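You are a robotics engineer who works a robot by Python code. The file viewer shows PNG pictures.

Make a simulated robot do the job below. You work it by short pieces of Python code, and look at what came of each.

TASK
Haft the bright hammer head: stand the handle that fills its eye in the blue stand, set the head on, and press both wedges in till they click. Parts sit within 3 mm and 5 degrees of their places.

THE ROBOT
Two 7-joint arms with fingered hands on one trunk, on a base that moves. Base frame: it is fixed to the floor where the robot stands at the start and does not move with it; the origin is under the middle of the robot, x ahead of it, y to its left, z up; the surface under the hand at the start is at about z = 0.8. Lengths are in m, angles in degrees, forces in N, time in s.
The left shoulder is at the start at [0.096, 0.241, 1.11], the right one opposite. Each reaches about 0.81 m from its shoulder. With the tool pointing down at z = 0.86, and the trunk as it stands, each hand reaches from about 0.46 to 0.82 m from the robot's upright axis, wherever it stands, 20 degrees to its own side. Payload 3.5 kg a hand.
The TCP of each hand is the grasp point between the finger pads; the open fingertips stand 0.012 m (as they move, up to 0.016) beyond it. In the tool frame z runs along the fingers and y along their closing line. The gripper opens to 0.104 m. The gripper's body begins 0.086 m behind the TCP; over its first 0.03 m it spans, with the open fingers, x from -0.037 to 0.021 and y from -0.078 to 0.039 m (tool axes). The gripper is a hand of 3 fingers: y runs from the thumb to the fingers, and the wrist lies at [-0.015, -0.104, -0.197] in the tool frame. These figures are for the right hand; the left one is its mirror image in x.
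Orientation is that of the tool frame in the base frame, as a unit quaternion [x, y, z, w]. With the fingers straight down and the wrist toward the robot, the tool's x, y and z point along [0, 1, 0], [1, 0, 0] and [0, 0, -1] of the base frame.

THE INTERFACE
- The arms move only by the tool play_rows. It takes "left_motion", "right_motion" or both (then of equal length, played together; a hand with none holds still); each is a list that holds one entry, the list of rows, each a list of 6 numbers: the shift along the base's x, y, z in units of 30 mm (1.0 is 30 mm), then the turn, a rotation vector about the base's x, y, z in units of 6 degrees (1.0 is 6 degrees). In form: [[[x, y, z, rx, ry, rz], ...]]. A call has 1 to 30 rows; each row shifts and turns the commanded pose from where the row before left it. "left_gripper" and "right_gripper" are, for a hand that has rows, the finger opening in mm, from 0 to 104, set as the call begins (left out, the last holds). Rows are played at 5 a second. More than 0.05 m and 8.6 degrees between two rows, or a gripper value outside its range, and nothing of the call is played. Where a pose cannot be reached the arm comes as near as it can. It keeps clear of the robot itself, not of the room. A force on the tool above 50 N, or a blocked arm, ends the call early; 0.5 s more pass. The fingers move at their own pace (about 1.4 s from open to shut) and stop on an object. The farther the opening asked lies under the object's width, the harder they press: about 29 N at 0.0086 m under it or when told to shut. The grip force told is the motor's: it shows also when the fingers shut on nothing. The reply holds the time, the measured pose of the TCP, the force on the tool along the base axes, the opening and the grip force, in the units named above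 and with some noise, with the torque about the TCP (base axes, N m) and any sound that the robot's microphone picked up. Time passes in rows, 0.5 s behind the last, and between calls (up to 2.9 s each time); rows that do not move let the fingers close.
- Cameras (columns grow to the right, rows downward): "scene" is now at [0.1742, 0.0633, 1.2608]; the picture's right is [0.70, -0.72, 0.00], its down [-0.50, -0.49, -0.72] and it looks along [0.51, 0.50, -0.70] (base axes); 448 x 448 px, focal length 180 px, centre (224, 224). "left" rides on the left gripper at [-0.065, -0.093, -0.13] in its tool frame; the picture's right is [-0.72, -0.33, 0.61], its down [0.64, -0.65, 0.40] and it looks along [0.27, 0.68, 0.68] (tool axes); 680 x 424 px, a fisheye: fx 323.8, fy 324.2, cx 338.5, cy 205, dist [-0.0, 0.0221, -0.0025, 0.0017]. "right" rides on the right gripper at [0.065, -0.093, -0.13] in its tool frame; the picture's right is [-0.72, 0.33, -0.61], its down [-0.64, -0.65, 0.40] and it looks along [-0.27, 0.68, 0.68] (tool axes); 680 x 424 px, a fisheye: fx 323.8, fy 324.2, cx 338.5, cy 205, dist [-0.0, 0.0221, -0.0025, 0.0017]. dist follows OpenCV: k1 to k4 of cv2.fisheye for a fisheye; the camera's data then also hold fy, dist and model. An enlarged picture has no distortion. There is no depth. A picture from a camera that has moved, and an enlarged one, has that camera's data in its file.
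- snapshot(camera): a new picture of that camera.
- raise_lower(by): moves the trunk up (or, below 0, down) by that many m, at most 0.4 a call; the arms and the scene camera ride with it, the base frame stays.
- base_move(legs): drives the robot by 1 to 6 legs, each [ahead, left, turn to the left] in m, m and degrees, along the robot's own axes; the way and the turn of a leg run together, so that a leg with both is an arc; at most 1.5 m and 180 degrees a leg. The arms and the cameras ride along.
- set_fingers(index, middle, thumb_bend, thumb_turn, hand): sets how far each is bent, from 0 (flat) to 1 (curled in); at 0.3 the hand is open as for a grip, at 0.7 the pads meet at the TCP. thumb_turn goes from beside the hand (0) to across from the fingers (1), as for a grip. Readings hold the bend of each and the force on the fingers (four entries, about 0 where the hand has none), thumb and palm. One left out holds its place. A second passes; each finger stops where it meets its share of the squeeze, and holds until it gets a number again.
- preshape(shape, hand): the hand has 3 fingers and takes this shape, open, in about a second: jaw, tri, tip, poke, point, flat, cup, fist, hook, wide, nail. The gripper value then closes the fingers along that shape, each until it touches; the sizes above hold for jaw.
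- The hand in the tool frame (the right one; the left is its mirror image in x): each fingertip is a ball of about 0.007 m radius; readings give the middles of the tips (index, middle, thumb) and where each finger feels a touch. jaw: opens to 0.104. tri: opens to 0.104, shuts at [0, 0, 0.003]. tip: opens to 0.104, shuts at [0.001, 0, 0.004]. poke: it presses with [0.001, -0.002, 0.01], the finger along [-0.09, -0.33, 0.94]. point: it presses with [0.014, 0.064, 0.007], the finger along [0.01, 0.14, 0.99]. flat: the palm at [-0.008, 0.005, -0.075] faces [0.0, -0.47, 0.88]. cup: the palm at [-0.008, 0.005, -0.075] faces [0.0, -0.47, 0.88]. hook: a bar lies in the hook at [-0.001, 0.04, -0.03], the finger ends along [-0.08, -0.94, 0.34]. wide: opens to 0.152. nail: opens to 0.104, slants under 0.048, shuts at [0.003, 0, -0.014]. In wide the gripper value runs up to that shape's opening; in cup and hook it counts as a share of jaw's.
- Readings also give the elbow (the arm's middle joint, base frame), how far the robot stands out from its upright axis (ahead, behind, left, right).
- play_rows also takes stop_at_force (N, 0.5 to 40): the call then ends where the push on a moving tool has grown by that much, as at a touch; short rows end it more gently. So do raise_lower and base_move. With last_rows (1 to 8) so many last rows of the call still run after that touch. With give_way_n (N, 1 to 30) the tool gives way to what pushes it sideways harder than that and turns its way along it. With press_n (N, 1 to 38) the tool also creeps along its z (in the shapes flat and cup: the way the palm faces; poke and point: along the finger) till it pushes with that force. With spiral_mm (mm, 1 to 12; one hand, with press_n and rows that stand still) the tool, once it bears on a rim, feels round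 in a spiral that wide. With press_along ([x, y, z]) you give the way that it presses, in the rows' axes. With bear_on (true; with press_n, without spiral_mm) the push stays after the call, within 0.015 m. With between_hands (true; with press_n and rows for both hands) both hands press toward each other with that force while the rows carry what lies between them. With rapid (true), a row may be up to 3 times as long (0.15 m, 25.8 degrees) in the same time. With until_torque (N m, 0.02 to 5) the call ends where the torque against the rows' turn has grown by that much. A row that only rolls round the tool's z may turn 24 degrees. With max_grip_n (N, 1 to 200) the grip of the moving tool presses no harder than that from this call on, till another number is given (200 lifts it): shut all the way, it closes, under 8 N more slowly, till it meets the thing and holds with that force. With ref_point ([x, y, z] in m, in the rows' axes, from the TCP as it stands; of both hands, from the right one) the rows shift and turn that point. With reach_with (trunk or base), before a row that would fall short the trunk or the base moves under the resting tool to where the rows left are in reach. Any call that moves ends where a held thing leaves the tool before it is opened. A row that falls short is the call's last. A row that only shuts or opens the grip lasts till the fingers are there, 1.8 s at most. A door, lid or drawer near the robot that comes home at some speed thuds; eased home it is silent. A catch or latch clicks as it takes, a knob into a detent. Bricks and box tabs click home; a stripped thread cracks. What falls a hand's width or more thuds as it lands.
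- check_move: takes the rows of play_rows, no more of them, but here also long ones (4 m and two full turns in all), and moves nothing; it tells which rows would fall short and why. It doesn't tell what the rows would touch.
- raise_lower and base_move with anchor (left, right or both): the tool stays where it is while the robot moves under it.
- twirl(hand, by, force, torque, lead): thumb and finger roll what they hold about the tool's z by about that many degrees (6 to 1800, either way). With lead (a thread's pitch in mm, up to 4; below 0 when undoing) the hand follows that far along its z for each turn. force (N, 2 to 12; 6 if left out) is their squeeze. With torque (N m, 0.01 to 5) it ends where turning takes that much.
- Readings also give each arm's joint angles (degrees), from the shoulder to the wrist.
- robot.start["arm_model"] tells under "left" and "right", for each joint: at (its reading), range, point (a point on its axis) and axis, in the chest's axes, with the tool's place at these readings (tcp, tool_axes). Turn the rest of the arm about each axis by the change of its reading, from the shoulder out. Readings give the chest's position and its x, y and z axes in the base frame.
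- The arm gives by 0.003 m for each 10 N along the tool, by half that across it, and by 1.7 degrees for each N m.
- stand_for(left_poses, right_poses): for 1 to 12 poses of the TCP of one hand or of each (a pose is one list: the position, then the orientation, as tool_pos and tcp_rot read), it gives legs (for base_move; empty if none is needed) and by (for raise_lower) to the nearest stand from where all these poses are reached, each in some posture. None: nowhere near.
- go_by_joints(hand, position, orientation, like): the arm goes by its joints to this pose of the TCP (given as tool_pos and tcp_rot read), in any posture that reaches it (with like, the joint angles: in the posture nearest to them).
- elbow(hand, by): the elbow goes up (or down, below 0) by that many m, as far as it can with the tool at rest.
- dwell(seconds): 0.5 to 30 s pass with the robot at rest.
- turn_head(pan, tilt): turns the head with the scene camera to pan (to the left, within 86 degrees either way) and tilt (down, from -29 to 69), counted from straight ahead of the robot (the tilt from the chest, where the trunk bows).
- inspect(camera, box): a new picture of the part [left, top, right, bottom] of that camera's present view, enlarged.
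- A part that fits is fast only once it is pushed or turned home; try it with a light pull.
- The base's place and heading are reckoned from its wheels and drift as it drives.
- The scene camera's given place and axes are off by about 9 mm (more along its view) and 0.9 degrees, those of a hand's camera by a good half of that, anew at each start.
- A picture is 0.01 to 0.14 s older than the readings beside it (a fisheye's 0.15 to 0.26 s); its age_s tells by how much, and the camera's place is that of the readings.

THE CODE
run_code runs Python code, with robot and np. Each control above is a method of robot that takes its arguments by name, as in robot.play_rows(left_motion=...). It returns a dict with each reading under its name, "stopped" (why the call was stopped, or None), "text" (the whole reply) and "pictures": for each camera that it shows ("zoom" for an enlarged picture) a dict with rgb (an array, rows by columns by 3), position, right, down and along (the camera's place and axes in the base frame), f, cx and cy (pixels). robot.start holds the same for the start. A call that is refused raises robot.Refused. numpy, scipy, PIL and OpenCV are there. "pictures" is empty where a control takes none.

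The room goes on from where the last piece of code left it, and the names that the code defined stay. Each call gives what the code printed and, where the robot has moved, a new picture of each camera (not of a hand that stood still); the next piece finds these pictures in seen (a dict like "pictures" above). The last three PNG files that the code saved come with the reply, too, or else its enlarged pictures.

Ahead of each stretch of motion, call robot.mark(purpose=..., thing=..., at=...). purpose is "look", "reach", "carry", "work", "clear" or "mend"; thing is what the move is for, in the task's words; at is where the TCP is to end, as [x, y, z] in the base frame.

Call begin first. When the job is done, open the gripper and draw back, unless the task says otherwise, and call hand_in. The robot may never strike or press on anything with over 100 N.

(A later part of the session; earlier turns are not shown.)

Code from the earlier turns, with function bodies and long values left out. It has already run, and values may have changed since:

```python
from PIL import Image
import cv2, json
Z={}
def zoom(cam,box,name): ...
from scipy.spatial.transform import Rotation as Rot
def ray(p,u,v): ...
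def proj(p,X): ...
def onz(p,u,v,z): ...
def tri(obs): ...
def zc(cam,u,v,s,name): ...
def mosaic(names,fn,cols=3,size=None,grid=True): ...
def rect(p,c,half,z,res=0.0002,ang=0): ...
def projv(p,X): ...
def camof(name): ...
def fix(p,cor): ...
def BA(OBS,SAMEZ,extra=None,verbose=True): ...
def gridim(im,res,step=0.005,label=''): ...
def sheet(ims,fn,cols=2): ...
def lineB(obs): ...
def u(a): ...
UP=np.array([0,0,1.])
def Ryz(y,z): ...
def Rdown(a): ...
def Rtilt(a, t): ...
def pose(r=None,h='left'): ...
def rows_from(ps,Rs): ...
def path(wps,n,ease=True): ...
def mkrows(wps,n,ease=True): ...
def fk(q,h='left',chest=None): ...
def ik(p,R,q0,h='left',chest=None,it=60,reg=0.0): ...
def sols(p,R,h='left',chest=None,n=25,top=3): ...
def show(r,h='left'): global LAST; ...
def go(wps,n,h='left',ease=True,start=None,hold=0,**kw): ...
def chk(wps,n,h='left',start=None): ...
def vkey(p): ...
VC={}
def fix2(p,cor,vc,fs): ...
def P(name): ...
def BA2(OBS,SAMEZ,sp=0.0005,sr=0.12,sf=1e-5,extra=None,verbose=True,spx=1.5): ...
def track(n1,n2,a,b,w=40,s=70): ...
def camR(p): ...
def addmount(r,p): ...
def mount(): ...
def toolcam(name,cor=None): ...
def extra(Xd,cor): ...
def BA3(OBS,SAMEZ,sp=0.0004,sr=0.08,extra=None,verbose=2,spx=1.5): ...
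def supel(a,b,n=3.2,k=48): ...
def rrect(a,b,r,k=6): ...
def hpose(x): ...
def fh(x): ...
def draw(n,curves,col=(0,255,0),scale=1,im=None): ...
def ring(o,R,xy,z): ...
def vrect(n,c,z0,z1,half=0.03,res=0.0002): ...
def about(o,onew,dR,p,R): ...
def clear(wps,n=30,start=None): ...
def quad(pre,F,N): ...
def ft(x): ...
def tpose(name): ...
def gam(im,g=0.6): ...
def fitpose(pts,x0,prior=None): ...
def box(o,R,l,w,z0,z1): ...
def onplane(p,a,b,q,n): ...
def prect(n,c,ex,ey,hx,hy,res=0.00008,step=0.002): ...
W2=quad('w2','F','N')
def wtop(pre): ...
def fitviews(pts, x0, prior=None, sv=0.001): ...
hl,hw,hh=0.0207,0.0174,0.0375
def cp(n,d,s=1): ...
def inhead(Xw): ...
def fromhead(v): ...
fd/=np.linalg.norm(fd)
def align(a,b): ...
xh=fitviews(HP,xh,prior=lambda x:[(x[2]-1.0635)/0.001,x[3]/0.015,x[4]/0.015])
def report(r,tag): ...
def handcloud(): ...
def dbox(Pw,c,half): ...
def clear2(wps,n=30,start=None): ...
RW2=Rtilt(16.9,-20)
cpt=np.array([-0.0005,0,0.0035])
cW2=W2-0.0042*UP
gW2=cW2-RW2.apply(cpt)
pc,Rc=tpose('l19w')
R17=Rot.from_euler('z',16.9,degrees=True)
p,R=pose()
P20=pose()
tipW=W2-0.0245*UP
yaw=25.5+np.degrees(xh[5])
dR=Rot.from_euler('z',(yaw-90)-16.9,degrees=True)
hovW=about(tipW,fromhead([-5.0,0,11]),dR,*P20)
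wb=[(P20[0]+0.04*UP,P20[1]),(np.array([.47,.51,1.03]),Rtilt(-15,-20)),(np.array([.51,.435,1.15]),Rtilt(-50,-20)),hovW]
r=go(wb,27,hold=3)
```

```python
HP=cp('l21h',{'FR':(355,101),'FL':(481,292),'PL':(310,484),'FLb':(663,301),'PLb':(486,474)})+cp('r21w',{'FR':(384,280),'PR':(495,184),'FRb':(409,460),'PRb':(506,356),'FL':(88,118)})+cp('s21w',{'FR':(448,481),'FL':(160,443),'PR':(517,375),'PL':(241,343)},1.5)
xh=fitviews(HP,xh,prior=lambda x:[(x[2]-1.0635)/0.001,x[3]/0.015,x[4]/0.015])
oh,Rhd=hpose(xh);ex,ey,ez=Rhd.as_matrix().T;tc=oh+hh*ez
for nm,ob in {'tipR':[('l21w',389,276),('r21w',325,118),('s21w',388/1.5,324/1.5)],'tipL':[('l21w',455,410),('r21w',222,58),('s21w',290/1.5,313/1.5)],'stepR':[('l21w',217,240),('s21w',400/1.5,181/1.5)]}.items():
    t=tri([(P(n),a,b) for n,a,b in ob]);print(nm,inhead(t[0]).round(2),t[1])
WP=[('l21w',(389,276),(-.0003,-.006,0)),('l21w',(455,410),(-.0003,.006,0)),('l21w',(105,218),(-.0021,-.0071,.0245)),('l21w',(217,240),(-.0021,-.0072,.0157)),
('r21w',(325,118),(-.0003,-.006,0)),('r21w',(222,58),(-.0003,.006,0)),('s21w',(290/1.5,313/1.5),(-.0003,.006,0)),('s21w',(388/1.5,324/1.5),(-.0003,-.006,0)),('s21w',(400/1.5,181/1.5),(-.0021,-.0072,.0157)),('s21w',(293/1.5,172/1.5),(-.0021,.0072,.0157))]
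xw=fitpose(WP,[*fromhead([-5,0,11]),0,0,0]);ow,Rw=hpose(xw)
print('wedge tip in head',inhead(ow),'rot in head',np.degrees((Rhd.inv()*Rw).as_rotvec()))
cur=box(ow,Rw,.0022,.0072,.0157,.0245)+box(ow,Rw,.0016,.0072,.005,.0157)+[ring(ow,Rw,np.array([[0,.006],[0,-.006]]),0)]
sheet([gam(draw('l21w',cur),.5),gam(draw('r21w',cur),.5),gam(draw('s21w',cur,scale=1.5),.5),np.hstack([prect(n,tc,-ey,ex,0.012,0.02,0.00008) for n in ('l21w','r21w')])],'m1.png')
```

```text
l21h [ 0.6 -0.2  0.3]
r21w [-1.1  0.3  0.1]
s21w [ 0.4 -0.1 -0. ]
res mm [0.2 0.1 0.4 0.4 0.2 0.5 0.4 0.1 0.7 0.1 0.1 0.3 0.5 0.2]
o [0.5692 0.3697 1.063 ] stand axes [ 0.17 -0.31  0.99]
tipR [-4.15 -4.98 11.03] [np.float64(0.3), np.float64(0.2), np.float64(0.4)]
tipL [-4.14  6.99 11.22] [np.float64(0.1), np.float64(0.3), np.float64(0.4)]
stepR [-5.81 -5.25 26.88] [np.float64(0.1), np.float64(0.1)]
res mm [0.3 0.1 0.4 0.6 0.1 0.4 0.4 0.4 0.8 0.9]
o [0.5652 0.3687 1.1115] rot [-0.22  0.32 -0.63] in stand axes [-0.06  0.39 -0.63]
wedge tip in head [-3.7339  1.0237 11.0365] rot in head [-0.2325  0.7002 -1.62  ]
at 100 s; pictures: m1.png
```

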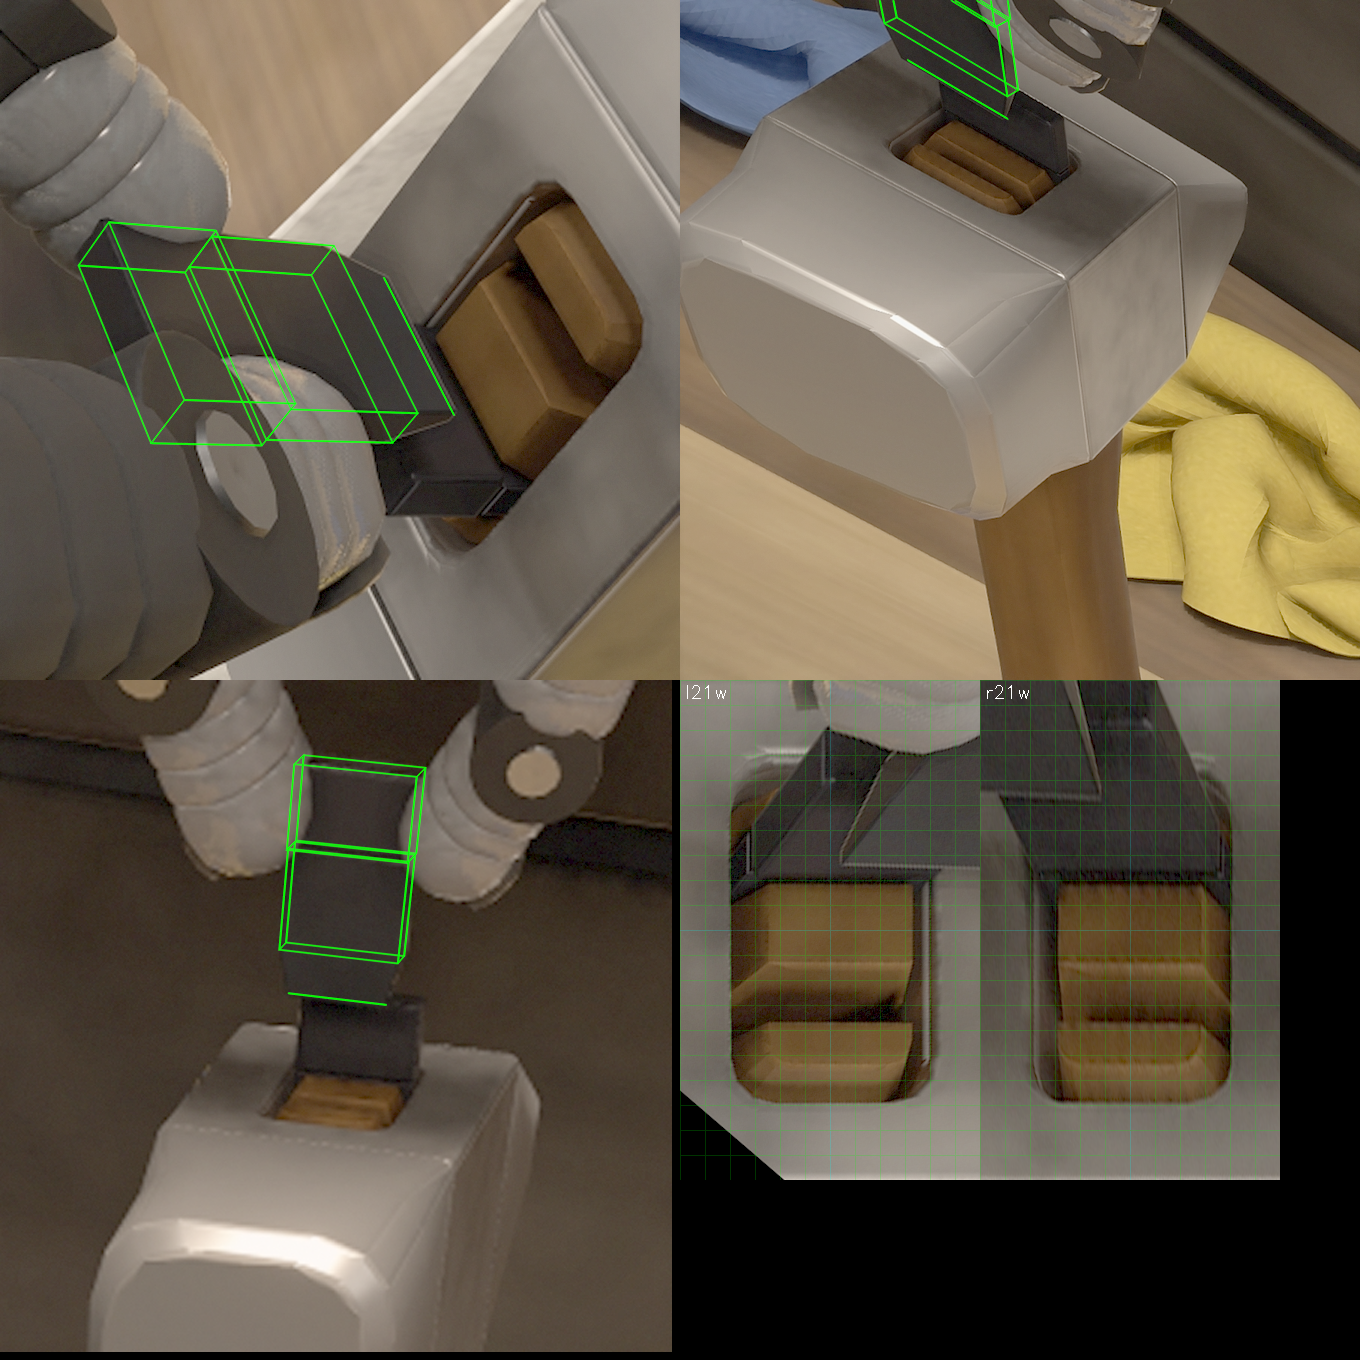

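```python
p,R=pose()
dR=Rot.from_rotvec(Rhd.apply(np.radians([0.2,-0.7,1.2])))
w1=about(ow,fromhead([-5.0,0,3.0]),dR,p,R)
w2=(w1[0]-0.013*ez,w1[1])
robot.mark(purpose='carry',thing='second wedge',at=[float(a) for a in w2[0]])
rows=rows_from(*path([(p,R),w1],3,False))+rows_from(*path([w1,w2],8,False))+[[0.]*6]*3
r=show(robot.play_rows(left_motion=[rows],stop_at_force=3))
print(w2[0],r.get('left_mean force'),r.get('left_touch'))
zc('left',362,265,76,'l22w');zc('scene',248,130,32,'s22w');zoom('right',[55,0,120,65],'r22w')
sheet([gam(Z['l22w']['rgb'],.5),gam(Z['r22w']['rgb'],.5),gam(cv2.resize(Z['s22w']['rgb'],None,fx=1.5,fy=1.5,interpolation=cv2.INTER_CUBIC),.5)],'m1.png')
```

```text
stopped None
time_s 102.7
left_tool_pos [0.5628, 0.3663, 1.1125]
left_tcp_rot [0.956, 0.233, 0.173, -0.045]
left_contact_force [0.2, 0.0, -0.7]
left_ft_torque [-0.01, -0.02, 0.0]
left_finger_gap 0.0117
left_grasp_force 7.8
left_finger forces [7.7, 0.0, 0.0, 0.0, 7.7, 0.0]
left_fingertips [[-0.0013, 0.0118, 0.0038], [0.0085, -0.002, -0.0592], [-0.0004, -0.0132, 0.0029]]
left_joint angles [99.7, 60.5, -46.0, 87.1, 94.2, -90.9, -41.8]
left_elbow [0.263, 0.4928, 1.1217]
chest position [0.0769, -0.0008, 1.1124]
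[0.5623 0.3655 1.1132] [-0.04, 0.38, 0.55] [[-0.0012, 0.0068, 0.0043], None, [-0.0011, -0.0086, 0.003]]
r22w {'position': array([0.3714, 0.105 , 1.3116]), 'right': array([ 0.3262, -0.72  ,  0.6126]), 'down': array([-0.6531, -0.6402, -0.4046]), 'along': array([ 0.6834, -0.2681, -0.679 ]), 'f': 1207.0, 'cx': 1714.7, 'cy': 1290.3, 'age_s': 0.198, 'rgb': (680, 680, 3)}
at 103 s; pictures: scene, left, r22w.png, m1.png
```

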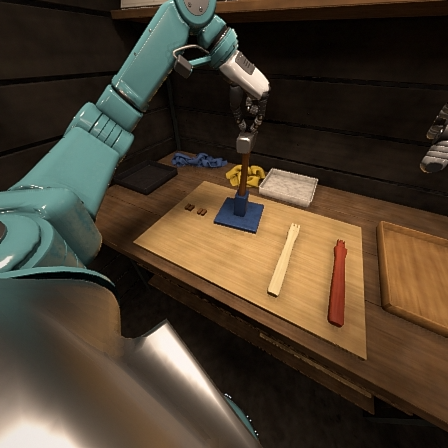

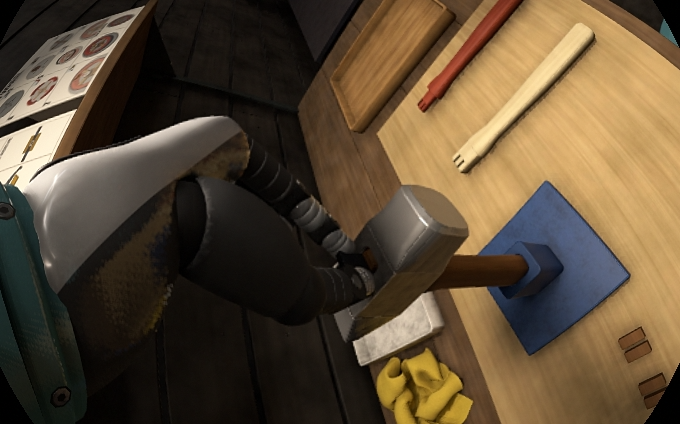

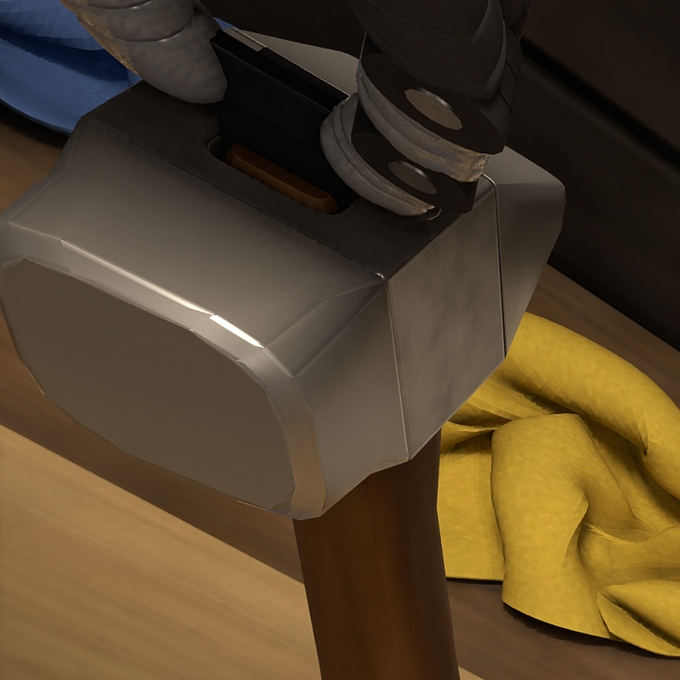

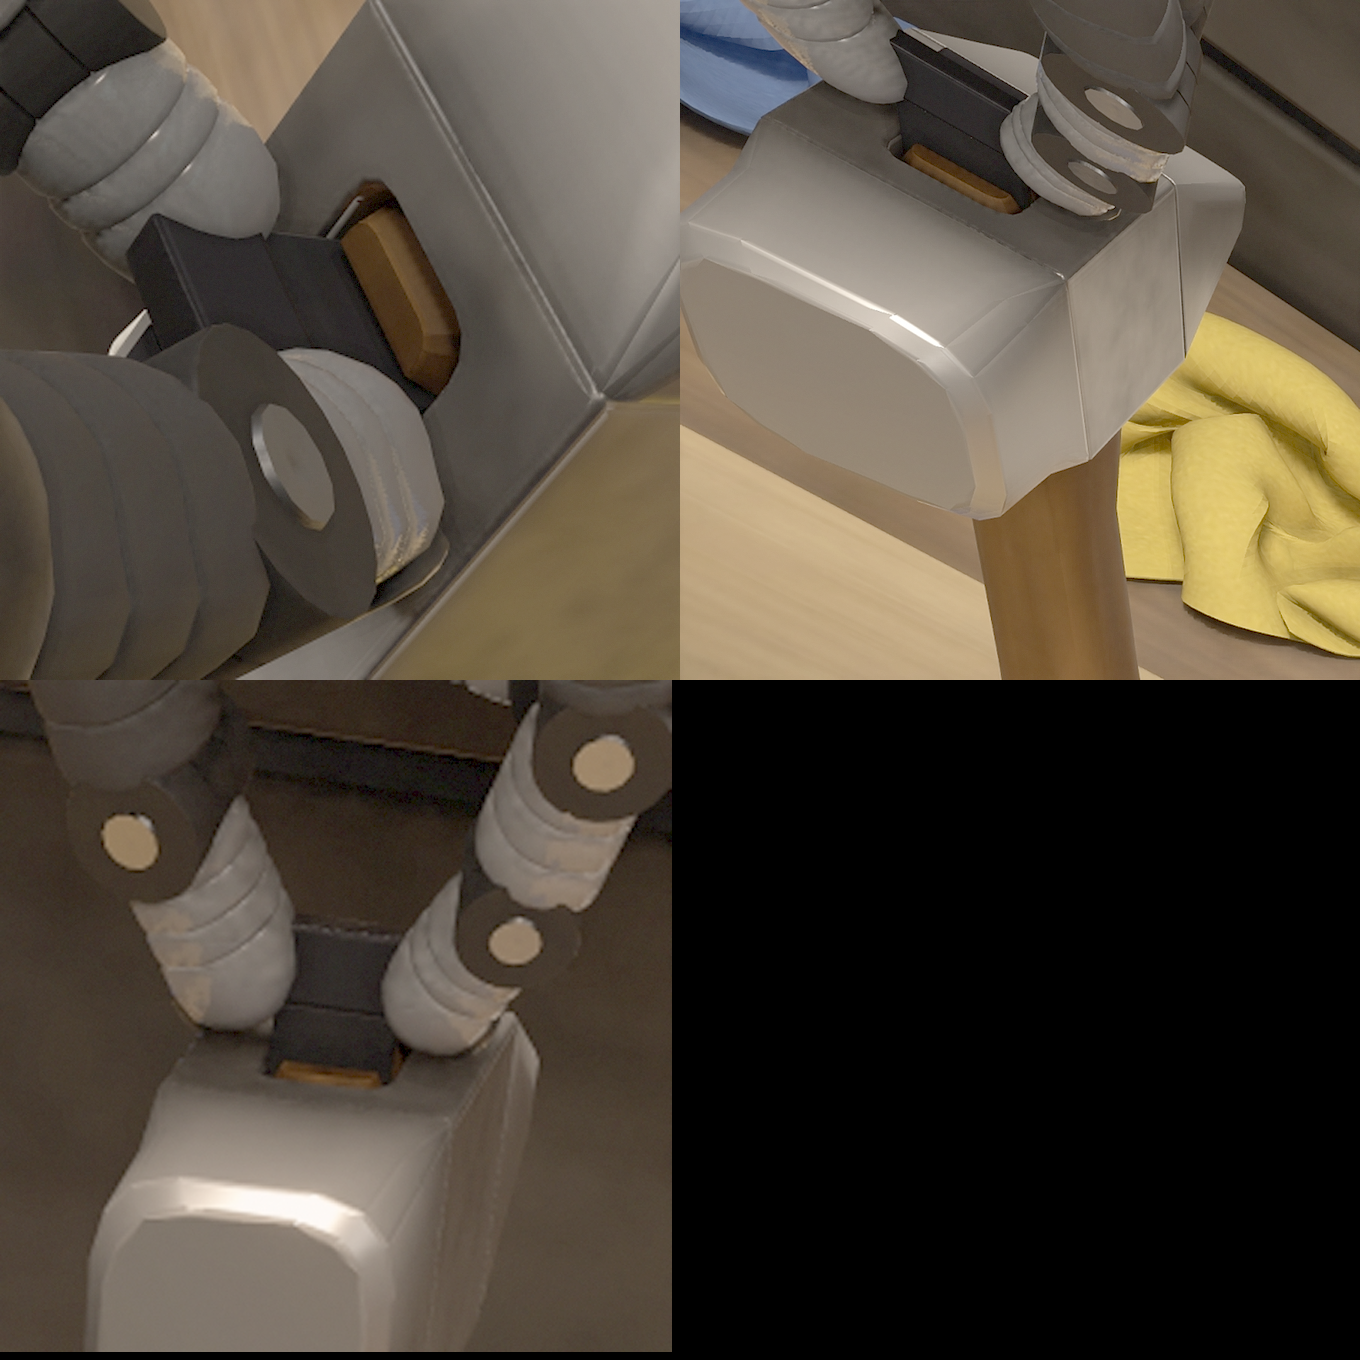

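```python
p,R=pose()
Rpk=align(R.apply(fd),-UP)*R
tipc=np.array([-0.0014,0.0019,0.003])
pre=(fromhead([-5.0,-0.8,36])-Rpk.apply(tipc),Rpk)
chk([(p+0.016*UP,R),pre,(pre[0]-0.025*UP,Rpk)],12)
robot.mark(purpose='clear',thing='second wedge',at=[float(a) for a in pre[0]])
r=show(robot.play_rows(left_motion=[[[0.]*6]*2],left_gripper=26))
assert r['left_finger_gap']>0.02
r=go([(p+0.016*UP,R),pre],8)
r=show(robot.preshape(shape='poke',hand='left'))
zc('left',385,280,130,'l23w');zc('scene',248,124,32,'s23w');zoom('right',[55,0,120,65],'r23w')
sheet([gam(Z['l23w']['rgb']),gam(Z['r23w']['rgb']),gam(cv2.resize(Z['s23w']['rgb'],None,fx=1.5,fy=1.5,interpolation=cv2.INTER_CUBIC))],'m1.png')
p,R=pose();print('tip',inhead(p+R.apply(tipc)),inhead(tpose('l23w')[0]+tpose('l23w')[1].apply(tipc)))
```

```text
every row is in reach
left fingertips at the last pose, as now bent (base frame): [[0.57, 0.358, 1.115], [0.566, 0.394, 1.169], [0.558, 0.378, 1.108]]
stopped None
time_s 104.4
left_tool_pos [0.5627, 0.3664, 1.1126]
left_tcp_rot [0.956, 0.233, 0.173, -0.045]
left_contact_force [0.1, 0.1, -0.1]
left_ft_torque [0.0, -0.03, -0.02]
left_finger_gap 0.026
left_grasp_force 0.0
left_finger forces [0.0, 0.1, 0.0, 0.0, 0.0, 0.0]
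left_fingertips [[-0.0001, 0.0203, 0.0039], [0.0075, -0.0043, -0.0479], [0.0, -0.0214, 0.003]]
left_joint angles [99.7, 60.5, -46.0, 87.2, 94.2, -90.9, -41.8]
left_elbow [0.263, 0.4941, 1.1202]
chest position [0.0769, -0.0008, 1.1124]
rows 8 max step mm 15.6 deg 5.5
stopped None
time_s 106.5
left_tool_pos [0.5648, 0.3694, 1.1393]
left_tcp_rot [0.95, 0.262, 0.002, 0.172]
left_contact_force [0.1, 0.3, -0.1]
left_ft_torque [0.02, 0.0, -0.02]
left_finger_gap 0.0261
left_grasp_force 0.1
left_finger forces [0.0, 0.0, 0.1, 0.1, 0.0, 0.1]
left_fingertips [[-0.0001, 0.0203, 0.0039], [0.0092, -0.0036, -0.0468], [0.0, -0.0214, 0.003]]
left_joint angles [99.9, 54.3, -39.1, 60.0, 110.8, -97.8, -40.8]
left_elbow [0.2869, 0.4777, 1.1223]
chest position [0.0769, -0.0008, 1.1124]
stopped None
time_s 108.1
left_tool_pos [0.5645, 0.3691, 1.1392]
left_tcp_rot [0.95, 0.262, 0.002, 0.172]
left_contact_force [-0.1, 0.4, 0.3]
left_ft_torque [0.0, 0.0, 0.01]
left_finger_gap 0.0001
left_grasp_force 0.1
left_finger forces [0.0, 0.0, 0.0, 0.0, 0.0, 0.0]
left_fingertips [[-0.002, 0.0029, 0.0047], [0.0091, -0.0027, -0.0408], [-0.0144, 0.0011, -0.0385]]
left_joint angles [99.8, 54.4, -39.0, 60.2, 110.9, -97.7, -40.7]
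left_elbow [0.2878, 0.4713, 1.1223]
chest position [0.0769, -0.0008, 1.1124]
r23w {'position': array([0.3713, 0.105 , 1.3117]), 'right': array([ 0.3261, -0.72  ,  0.6126]), 'down': array([-0.6531, -0.6402, -0.4047]), 'along': array([ 0.6835, -0.2681, -0.679 ]), 'f': 1207.0, 'cx': 1714.7, 'cy': 1290.3, 'age_s': 0.207, 'rgb': (680, 680, 3)}
tip [-5.465  -1.1289 36.6367] [-6.5436  0.3025 37.1063]
at 108 s; pictures: scene, left, r23w.png, m1.png
```

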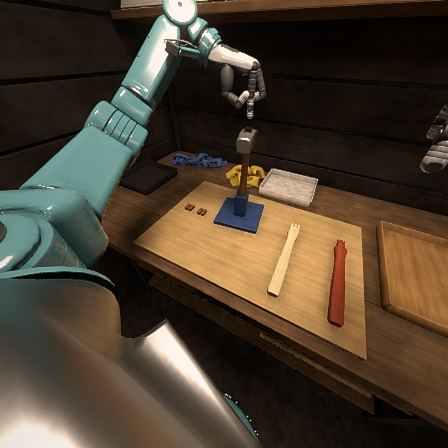

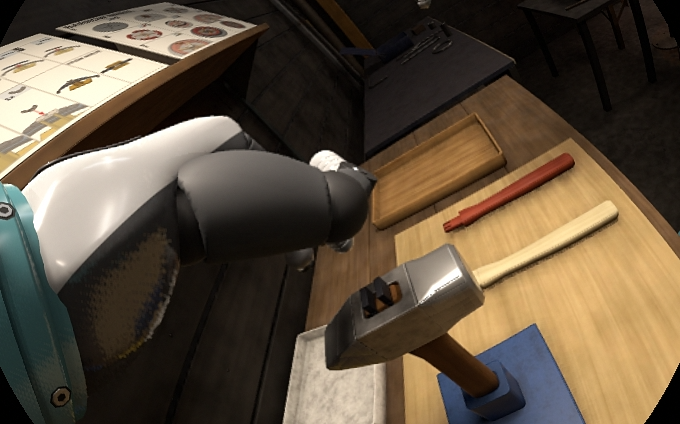

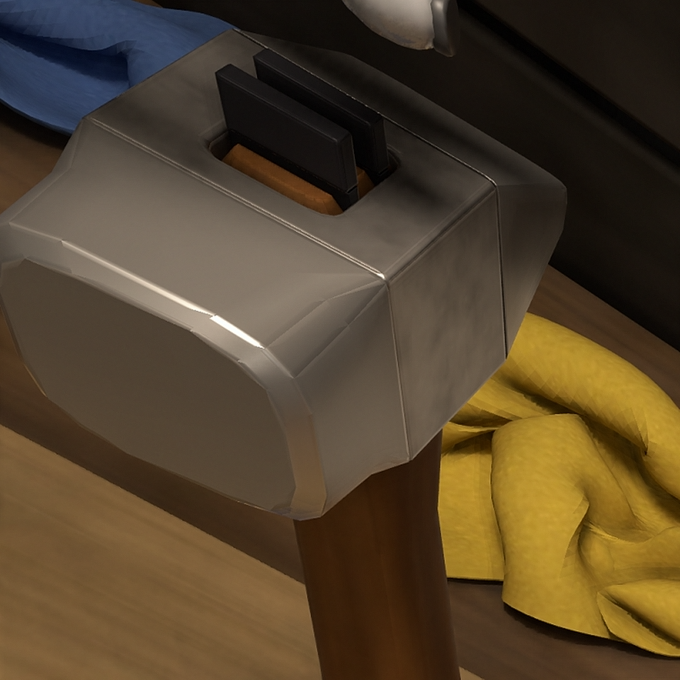

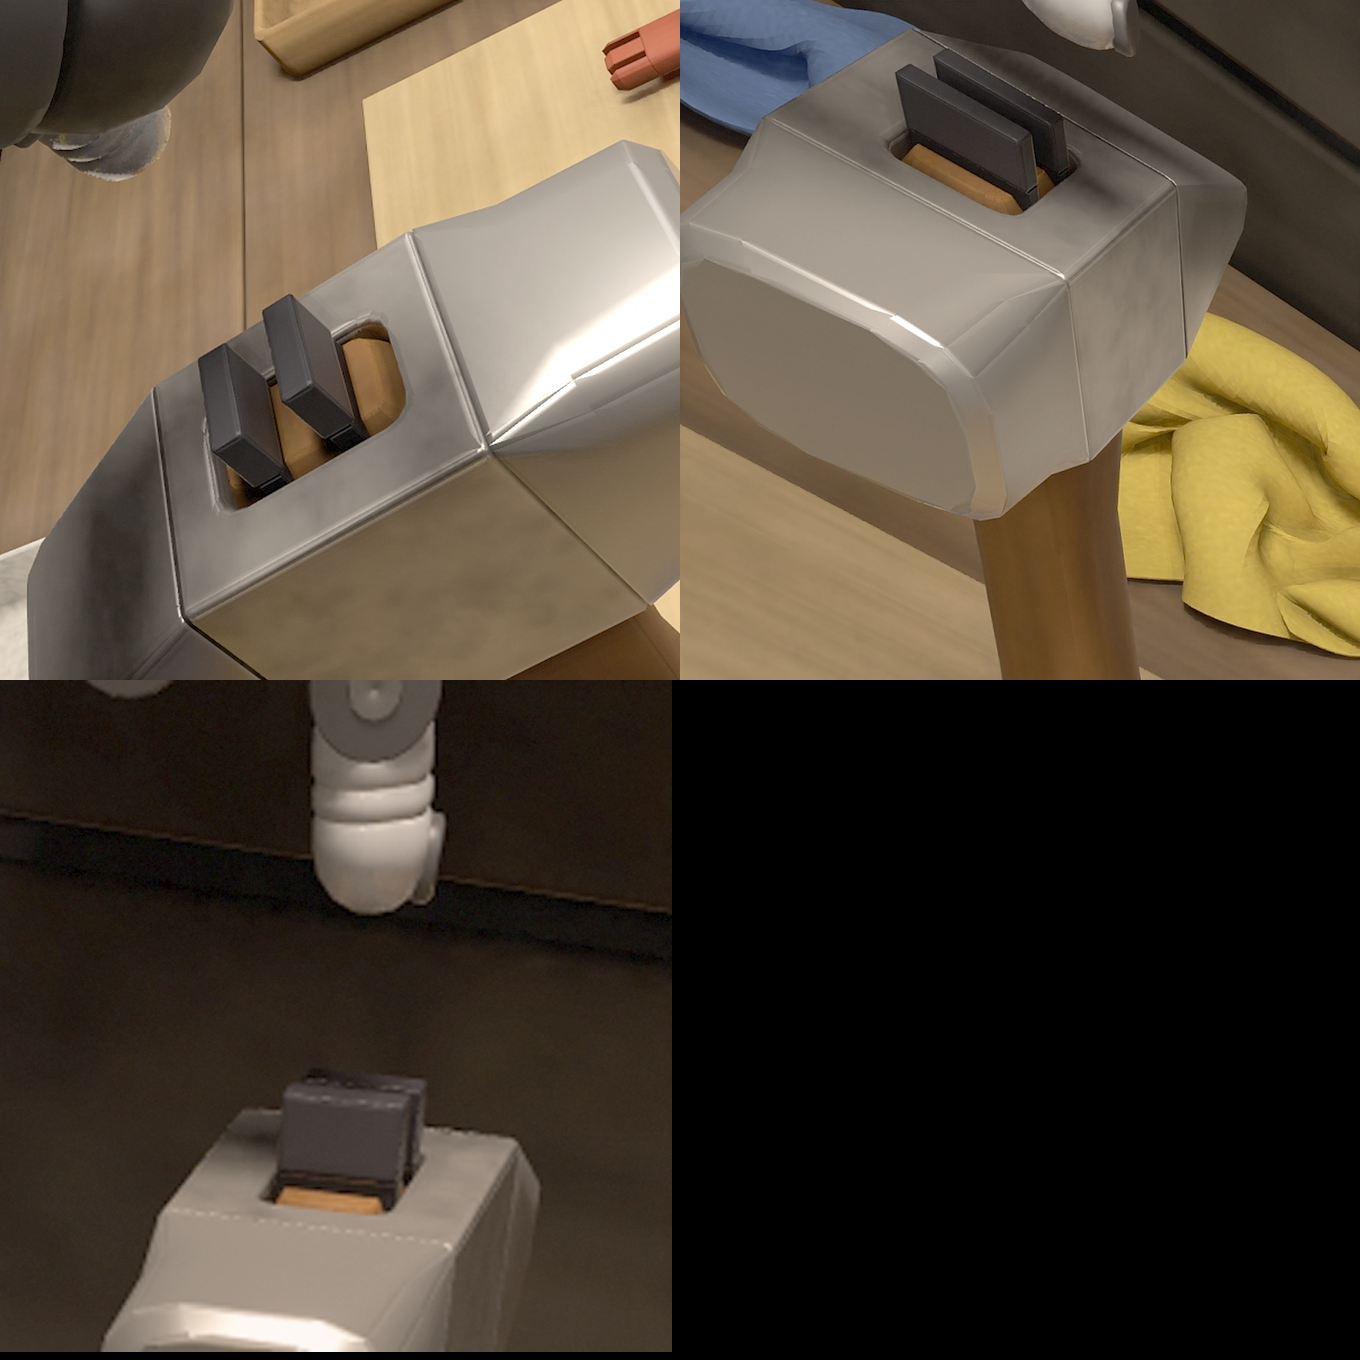

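```python
HP=cp('l23w',{'FR':(409,234),'FL':(486,449),'PL':(185,617),'PR':(154,391),'FLb':(649,607)})+cp('r23w',{'FR':(384,280),'PR':(495,184),'FRb':(409,460),'PRb':(506,356),'FL':(88,118)})+cp('s23w',{'FR':(448,567),'FL':(160,531),'PR':(517,461),'PL':(241,431)},1.5)
xh=fitviews(HP,xh,prior=lambda x:[(x[2]-1.0635)/0.001,x[3]/0.015,x[4]/0.015])
oh,Rhd=hpose(xh);ex,ey,ez=Rhd.as_matrix().T;tc=oh+hh*ez
c2=[tri([(P('l23w'),*a),(P('r23w'),*b)]) for a,b in [((291,295),(339,141)),((262,312),(352,132)),((281,401),(229,64)),((311,385),(215,73))]]
c1=[tri([(P('l23w'),*a),(P('r23w'),*b)]) for a,b in [((224,344),(372,124)),((197,359),(383,117)),((212,452),(266,49)),((241,435),(253,56))]]
cap2=np.mean([c[0] for c in c2],0);print('cap2',inhead(cap2),'cap1',inhead(np.mean([c[0] for c in c1],0)))
p,R=pose();pc,Rc=tpose('l23w');pc=pc+camR(Z['l23w'])@VC[vkey(Z['l23w'])][:3]
t1=inhead(p+R.apply(tipc));t2=inhead(pc+Rc.apply(tipc));print(t1,t2)
print('seen by scene',inhead(onplane(P('s23w'),372/1.5,175/1.5,fromhead([-6,0,0]),ex)))
```

```text
l23w [ 1.2 -0.4  0.8]
r23w [-1.6  0.3 -0.1]
s23w [0.2 0.1 0. ]
res mm [0.1 0.2 0.1 0.3 0.3 0.5 0.4 0.1 0.7 0.1 0.2 0.3 0.5 0.2]
o [0.5686 0.3696 1.0629] stand axes [ 0.19 -0.2   1.14]
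cap2 [-5.2082 -0.3959 10.5514] cap1 [ 5.6421 -0.3412  9.3327]
[-5.04   -1.2611 36.7911] [-5.2022 -0.7431 38.0262]
seen by scene [-6.     -0.8442 35.9666]
at 108 s; pictures: none, as the robot has not moved
```

```python
p,R=pose()
a=p+Rhd.apply([0,0.0,-0.015])
robot.mark(purpose='work',thing='second wedge',at=[float(v) for v in a-0.007*UP])
rows=rows_from(*path([(p,R),(a,R)],4,False))+[[0,0,-0.0015/0.03,0,0,0]]*6
r=show(robot.play_rows(left_motion=[rows],stop_at_force=3))
p,R=pose();print(r.get('left_touch'))
tch=inhead(p+R.apply(r['left_touch'][0])) if r.get('left_touch') and r['left_touch'][0] else None
print('touch',tch)
if r['stopped'] and tch is not None and abs(tch[0]+5.2)<2.3 and abs(tch[1])<5:
    r=show(robot.play_rows(left_motion=[[[0.]*6]*6],press_n=20,press_along=[0,0,-1]))
report(r,'24')
```

```text
stopped stopped in row 10 (left hand): the force on the tool changed by as much as was asked; the commanded pose now lies on the row's line, as far along as the tool got
time_s 110.8
left_tool_pos [0.5644, 0.3685, 1.1193]
left_tcp_rot [0.95, 0.262, 0.002, 0.172]
left_contact_force [-0.4, -0.1, 0.9]
left_ft_torque [-0.03, 0.01, 0.0]
left_finger_gap 0.0001
left_grasp_force 0.2
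left_finger forces [0.2, 0.0, 0.0, 0.0, 0.0, 0.0]
left_fingertips [[-0.002, 0.0013, 0.0023], [0.009, -0.0026, -0.0473], [-0.0058, -0.0033, -0.0411]]
left_joint angles [97.4, 56.8, -41.3, 63.0, 113.6, -94.4, -41.8]
left_elbow [0.278, 0.4814, 1.1104]
chest position [0.0767, -0.0003, 1.1115]
None
touch None
time_s: 110.8
['heard: snap']
tip [-6.0716 -1.0544 17.4077]
r24w {'position': array([0.3712, 0.1049, 1.3117]), 'right': array([ 0.3261, -0.72  ,  0.6126]), 'down': array([-0.6532, -0.6401, -0.4046]), 'along': array([ 0.6834, -0.2681, -0.679 ]), 'f': 1207.0, 'cx': 1714.7, 'cy': 1290.3, 'age_s': 0.202, 'rgb': (680, 680, 3)}
at 111 s; pictures: scene, left, r24w.png, m1.png
```

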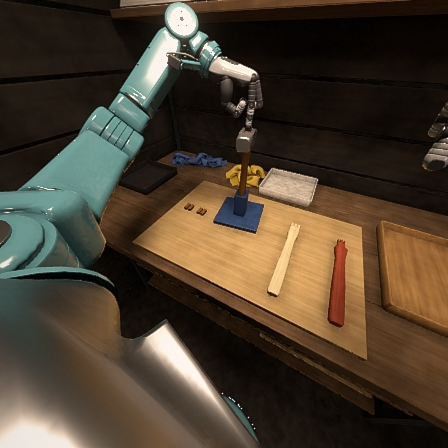

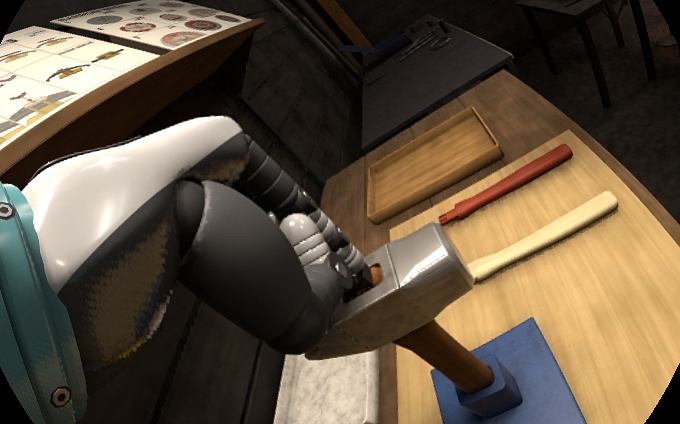

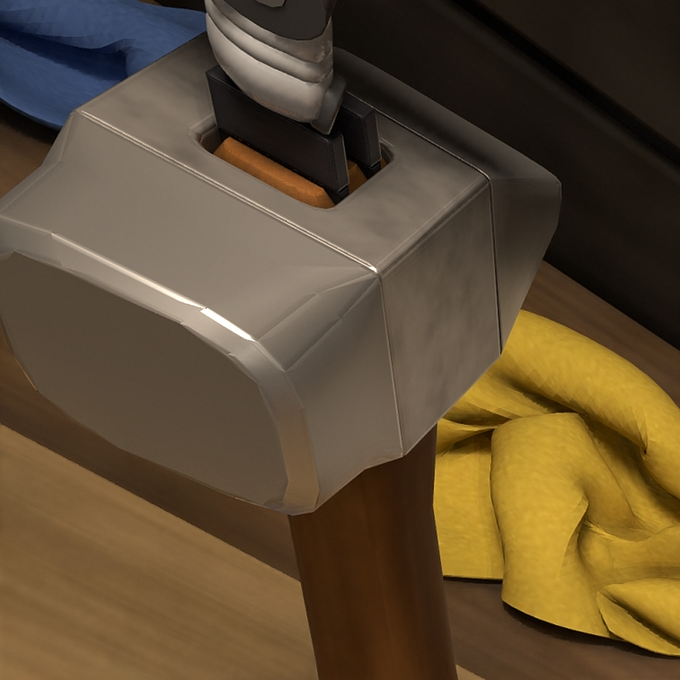

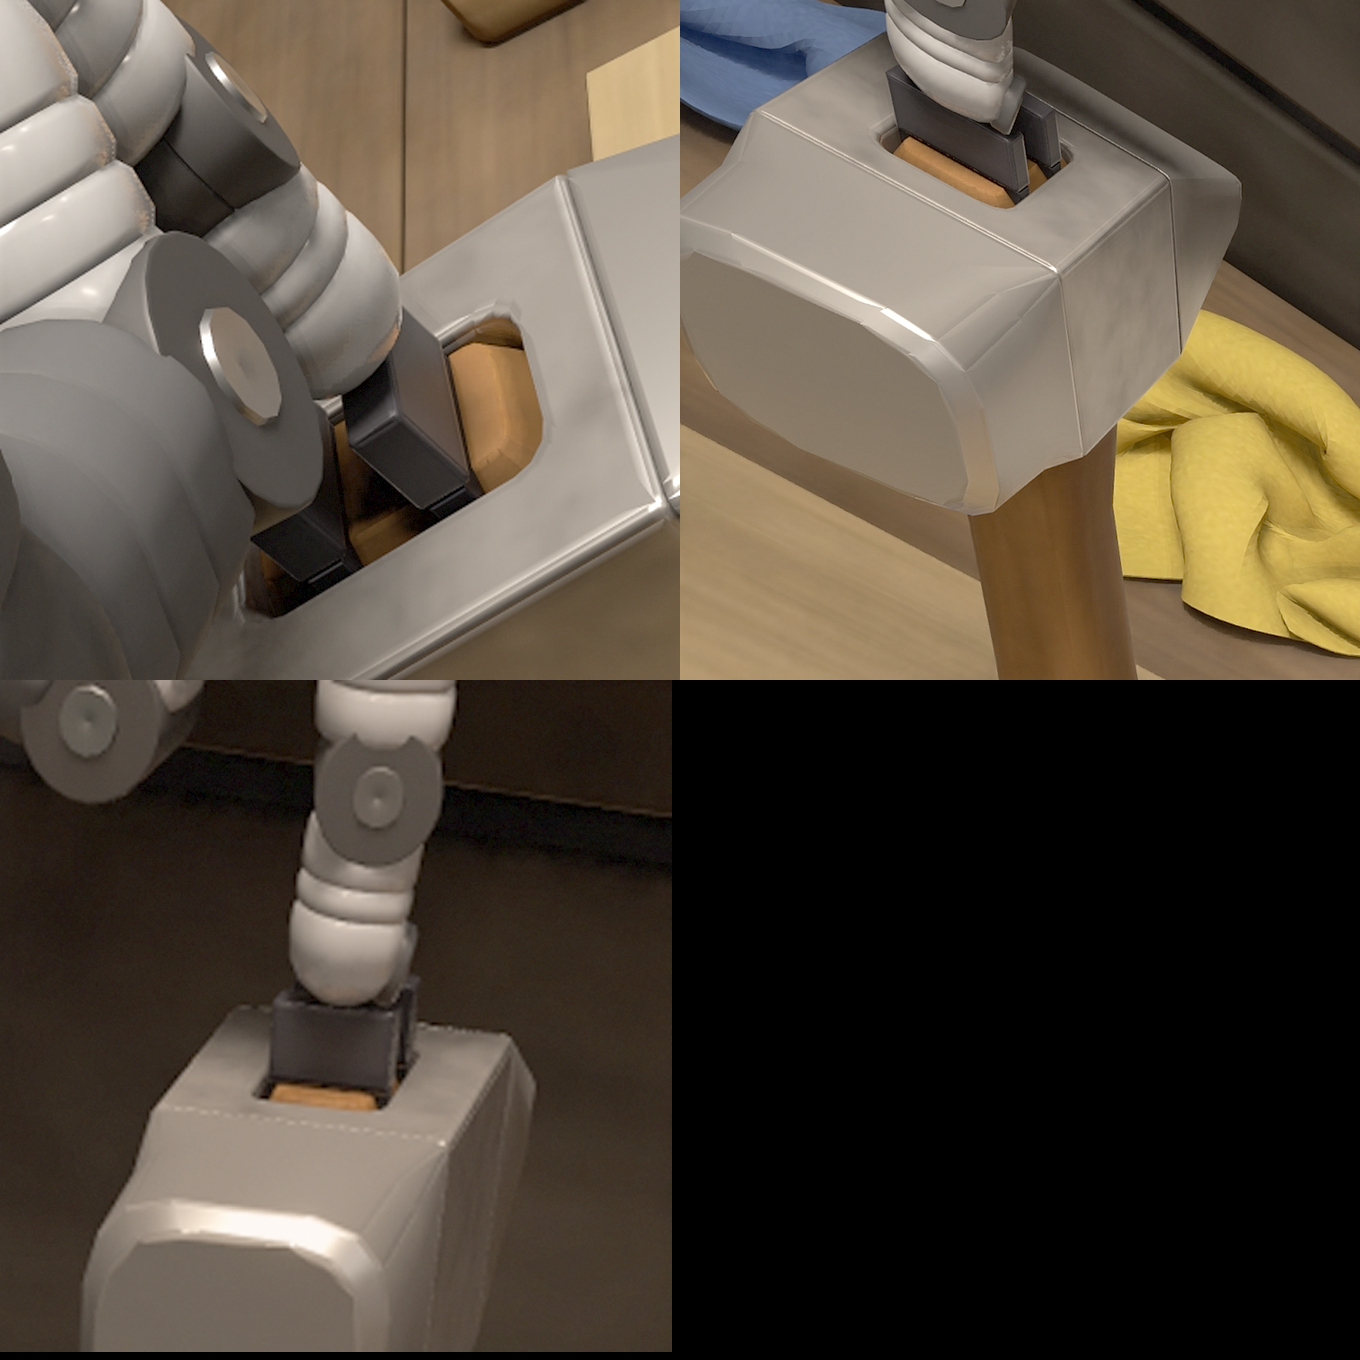

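```python
zc('left',375,285,130,'l24h')
sheet([gam(Z['l24h']['rgb']),gam(Z['r24w']['rgb'])],'m1.png')
HP=cp('l24w',{'FR':(561,178),'FL':(667,507)})+cp('r24w',{'FR':(377,273),'PR':(490,179),'FRb':(402,456),'PRb':(501,353),'FL':(79,111)})+cp('s24w',{'FR':(443,464),'FL':(156,428),'PR':(510,356),'PL':(236,329)},1.5)
xh2=fitviews(HP,xh,prior=lambda x:[(x[2]-1.0635)/0.002,x[3]/0.015,x[4]/0.015])
oh,Rhd=hpose(xh2);ex,ey,ez=Rhd.as_matrix().T;tc=oh+hh*ez
sheet([prect('r24w',tc-0.0075*ey+0.003*ez,ex,ez,0.016,0.012,0.00005,0.001),prect('l24w',tc+0.007*ey+0.003*ez,ex,ez,0.016,0.012,0.00005,0.001)],'m2.png')
```

```text
l24w [0.9 0.4 0.3]
r24w [-1.1 -0.2 -0.5]
s24w [ 0.2 -0.3  0.3]
res mm [0.2 0.3 0.2 0.4 0.1 0.5 0.2 0.1 0.2 0.1 0.4]
o [0.5685 0.3695 1.0631] stand axes [ 0.14 -0.36  0.94]
at 111 s; pictures: m1.png, m2.png
```

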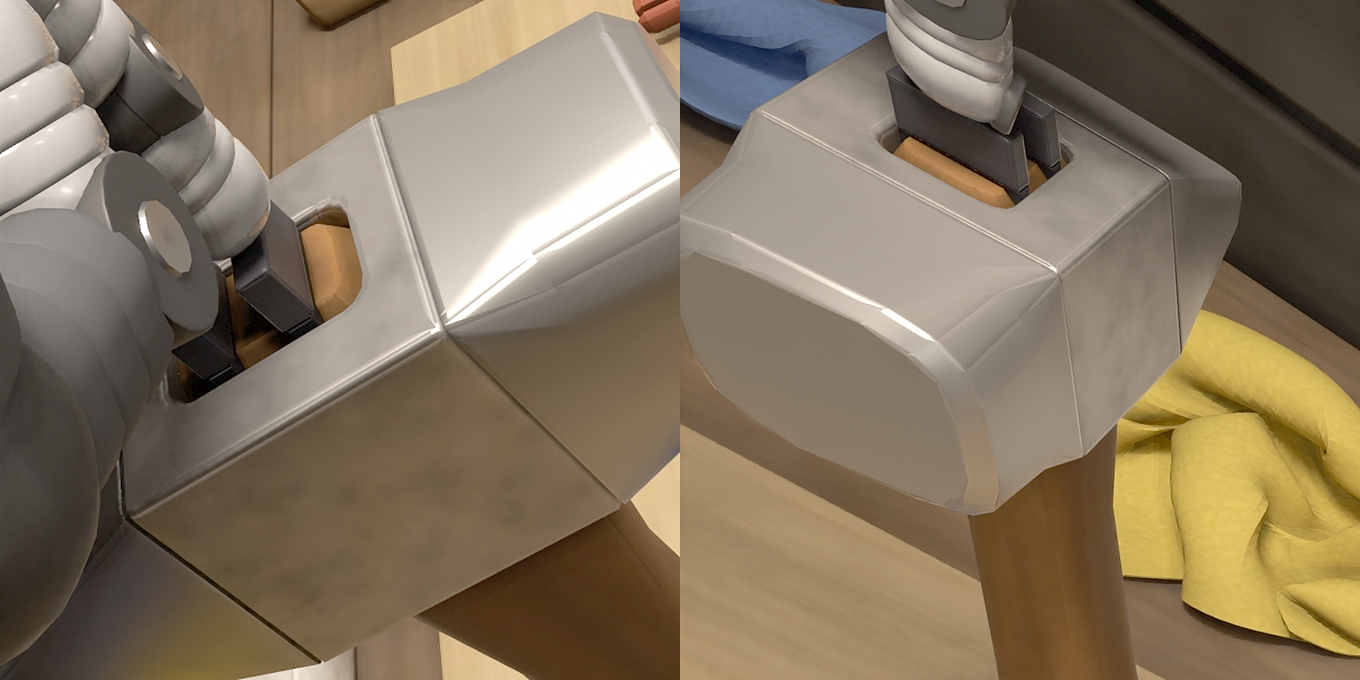

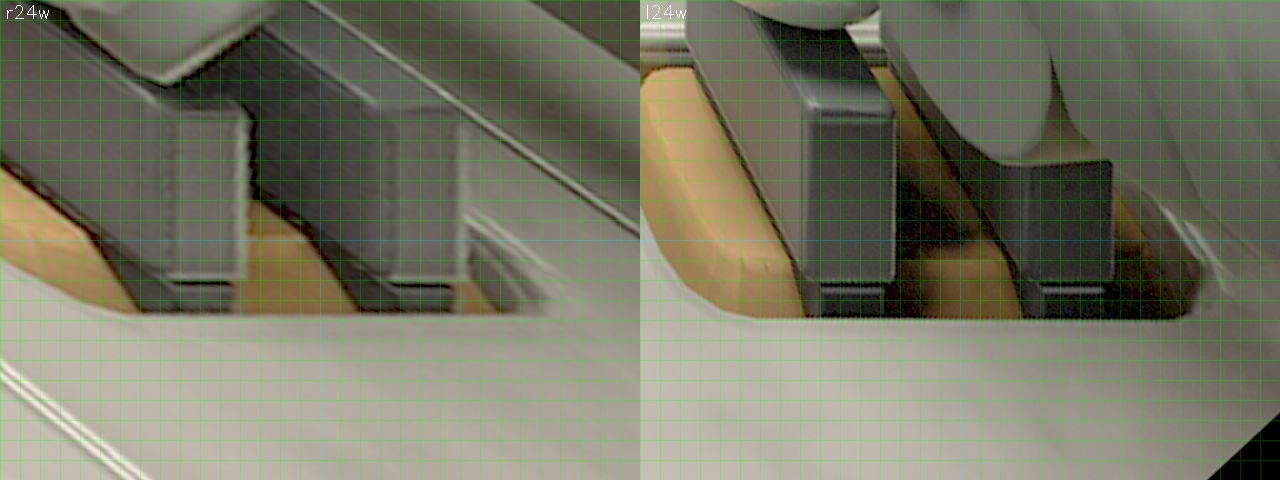

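```python
p,R=pose()
end=np.array([0.45,0.47,1.16])
wps=[(p+0.03*UP,R),(end,R)]
chk(wps,12);clear2(wps,12)
robot.mark(purpose='clear',thing='hammer',at=[float(a) for a in end])
r=go(wps,11)
r=show(robot.preshape(shape='jaw',hand='left'))
print([l for l in r['text'].split('\n') if 'heard' in l])
zoom('scene',[180,115,310,245],'s25');zoom('right',[55,0,120,65],'r25w');zoom('right',[10,0,170,190],'r25all')
sheet([cv2.resize(gam(Z['s25']['rgb'],.8),(680,680),interpolation=cv2.INTER_CUBIC),gam(Z['r25w']['rgb'],.8),gam(Z['r25all']['rgb'],.8)],'m1.png')
```

```text
every row is in reach
left fingertips at the last pose, as now bent (base frame): [[0.45, 0.468, 1.158], [0.453, 0.493, 1.202], [0.44, 0.483, 1.198]]
clearance mm [6, 17, 27, 30, 34, 39, 47, 54, 56, 61, 72, 88, 108]
rows 11 max step mm 25.9 deg 0.0
stopped None
time_s 113.4
left_tool_pos [0.4496, 0.4703, 1.1603]
left_tcp_rot [0.949, 0.262, 0.003, 0.173]
left_contact_force [-0.9, 0.0, 0.1]
left_ft_torque [0.01, 0.02, -0.02]
left_finger_gap 0.0001
left_grasp_force 0.0
left_finger forces [0.0, 0.0, 0.1, 0.1, 0.0, 0.0]
left_fingertips [[-0.0029, -0.0004, 0.0027], [0.009, -0.0026, -0.0473], [-0.0058, -0.0033, -0.0411]]
left_joint angles [99.9, 71.3, -34.0, 62.0, 119.7, -110.9, -43.6]
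left_elbow [0.2098, 0.5213, 1.1259]
chest position [0.0768, -0.0002, 1.1116]
stopped None
time_s 114.3
left_tool_pos [0.4499, 0.47, 1.1603]
left_tcp_rot [0.95, 0.262, 0.003, 0.171]
left_contact_force [0.2, -0.8, 0.2]
left_ft_torque [0.0, -0.03, -0.03]
left_finger_gap 0.0956
left_grasp_force 0.0
left_finger forces [0.1, 0.0, 0.1, 0.0, 0.0, 0.0]
left_fingertips [[-0.0044, 0.0548, 0.0038], [0.0106, 0.0538, 0.0051], [-0.001, -0.0562, 0.0026]]
left_joint angles [100.1, 71.2, -34.1, 62.0, 119.6, -111.0, -43.5]
left_elbow [0.2124, 0.5196, 1.1289]
chest position [0.0768, -0.0003, 1.1116]
[]
s25 {'position': array([0.1756, 0.0633, 1.2578]), 'right': array([ 0.6951, -0.7189,  0.    ]), 'down': array([-0.5016, -0.4851, -0.7163]), 'along': array([ 0.5149,  0.4979, -0.6978]), 'f': 621.1, 'cx': 151.6, 'cy': 375.6, 'age_s': 0.045, 'rgb': (448, 448, 3)}
r25w {'position': array([0.3713, 0.105 , 1.3117]), 'right': array([ 0.3261, -0.72  ,  0.6127]), 'down': array([-0.653 , -0.6402, -0.4046]), 'along': array([ 0.6835, -0.2681, -0.6789]), 'f': 1207.0, 'cx': 1714.7, 'cy': 1290.3, 'age_s': 0.211, 'rgb': (680, 680, 3)}
r25all {'position': array([0.3713, 0.105 , 1.3117]), 'right': array([ 0.3261, -0.72  ,  0.6127]), 'down': array([-0.653 , -0.6402, -0.4046]), 'along': array([ 0.6835, -0.2681, -0.6789]), 'f': 324.8, 'cx': 696.4, 'cy': 696.4, 'age_s': 0.211, 'rgb': (680, 680, 3)}
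at 114 s; pictures: scene, left, r25w.png, r25all.png, m1.png
```

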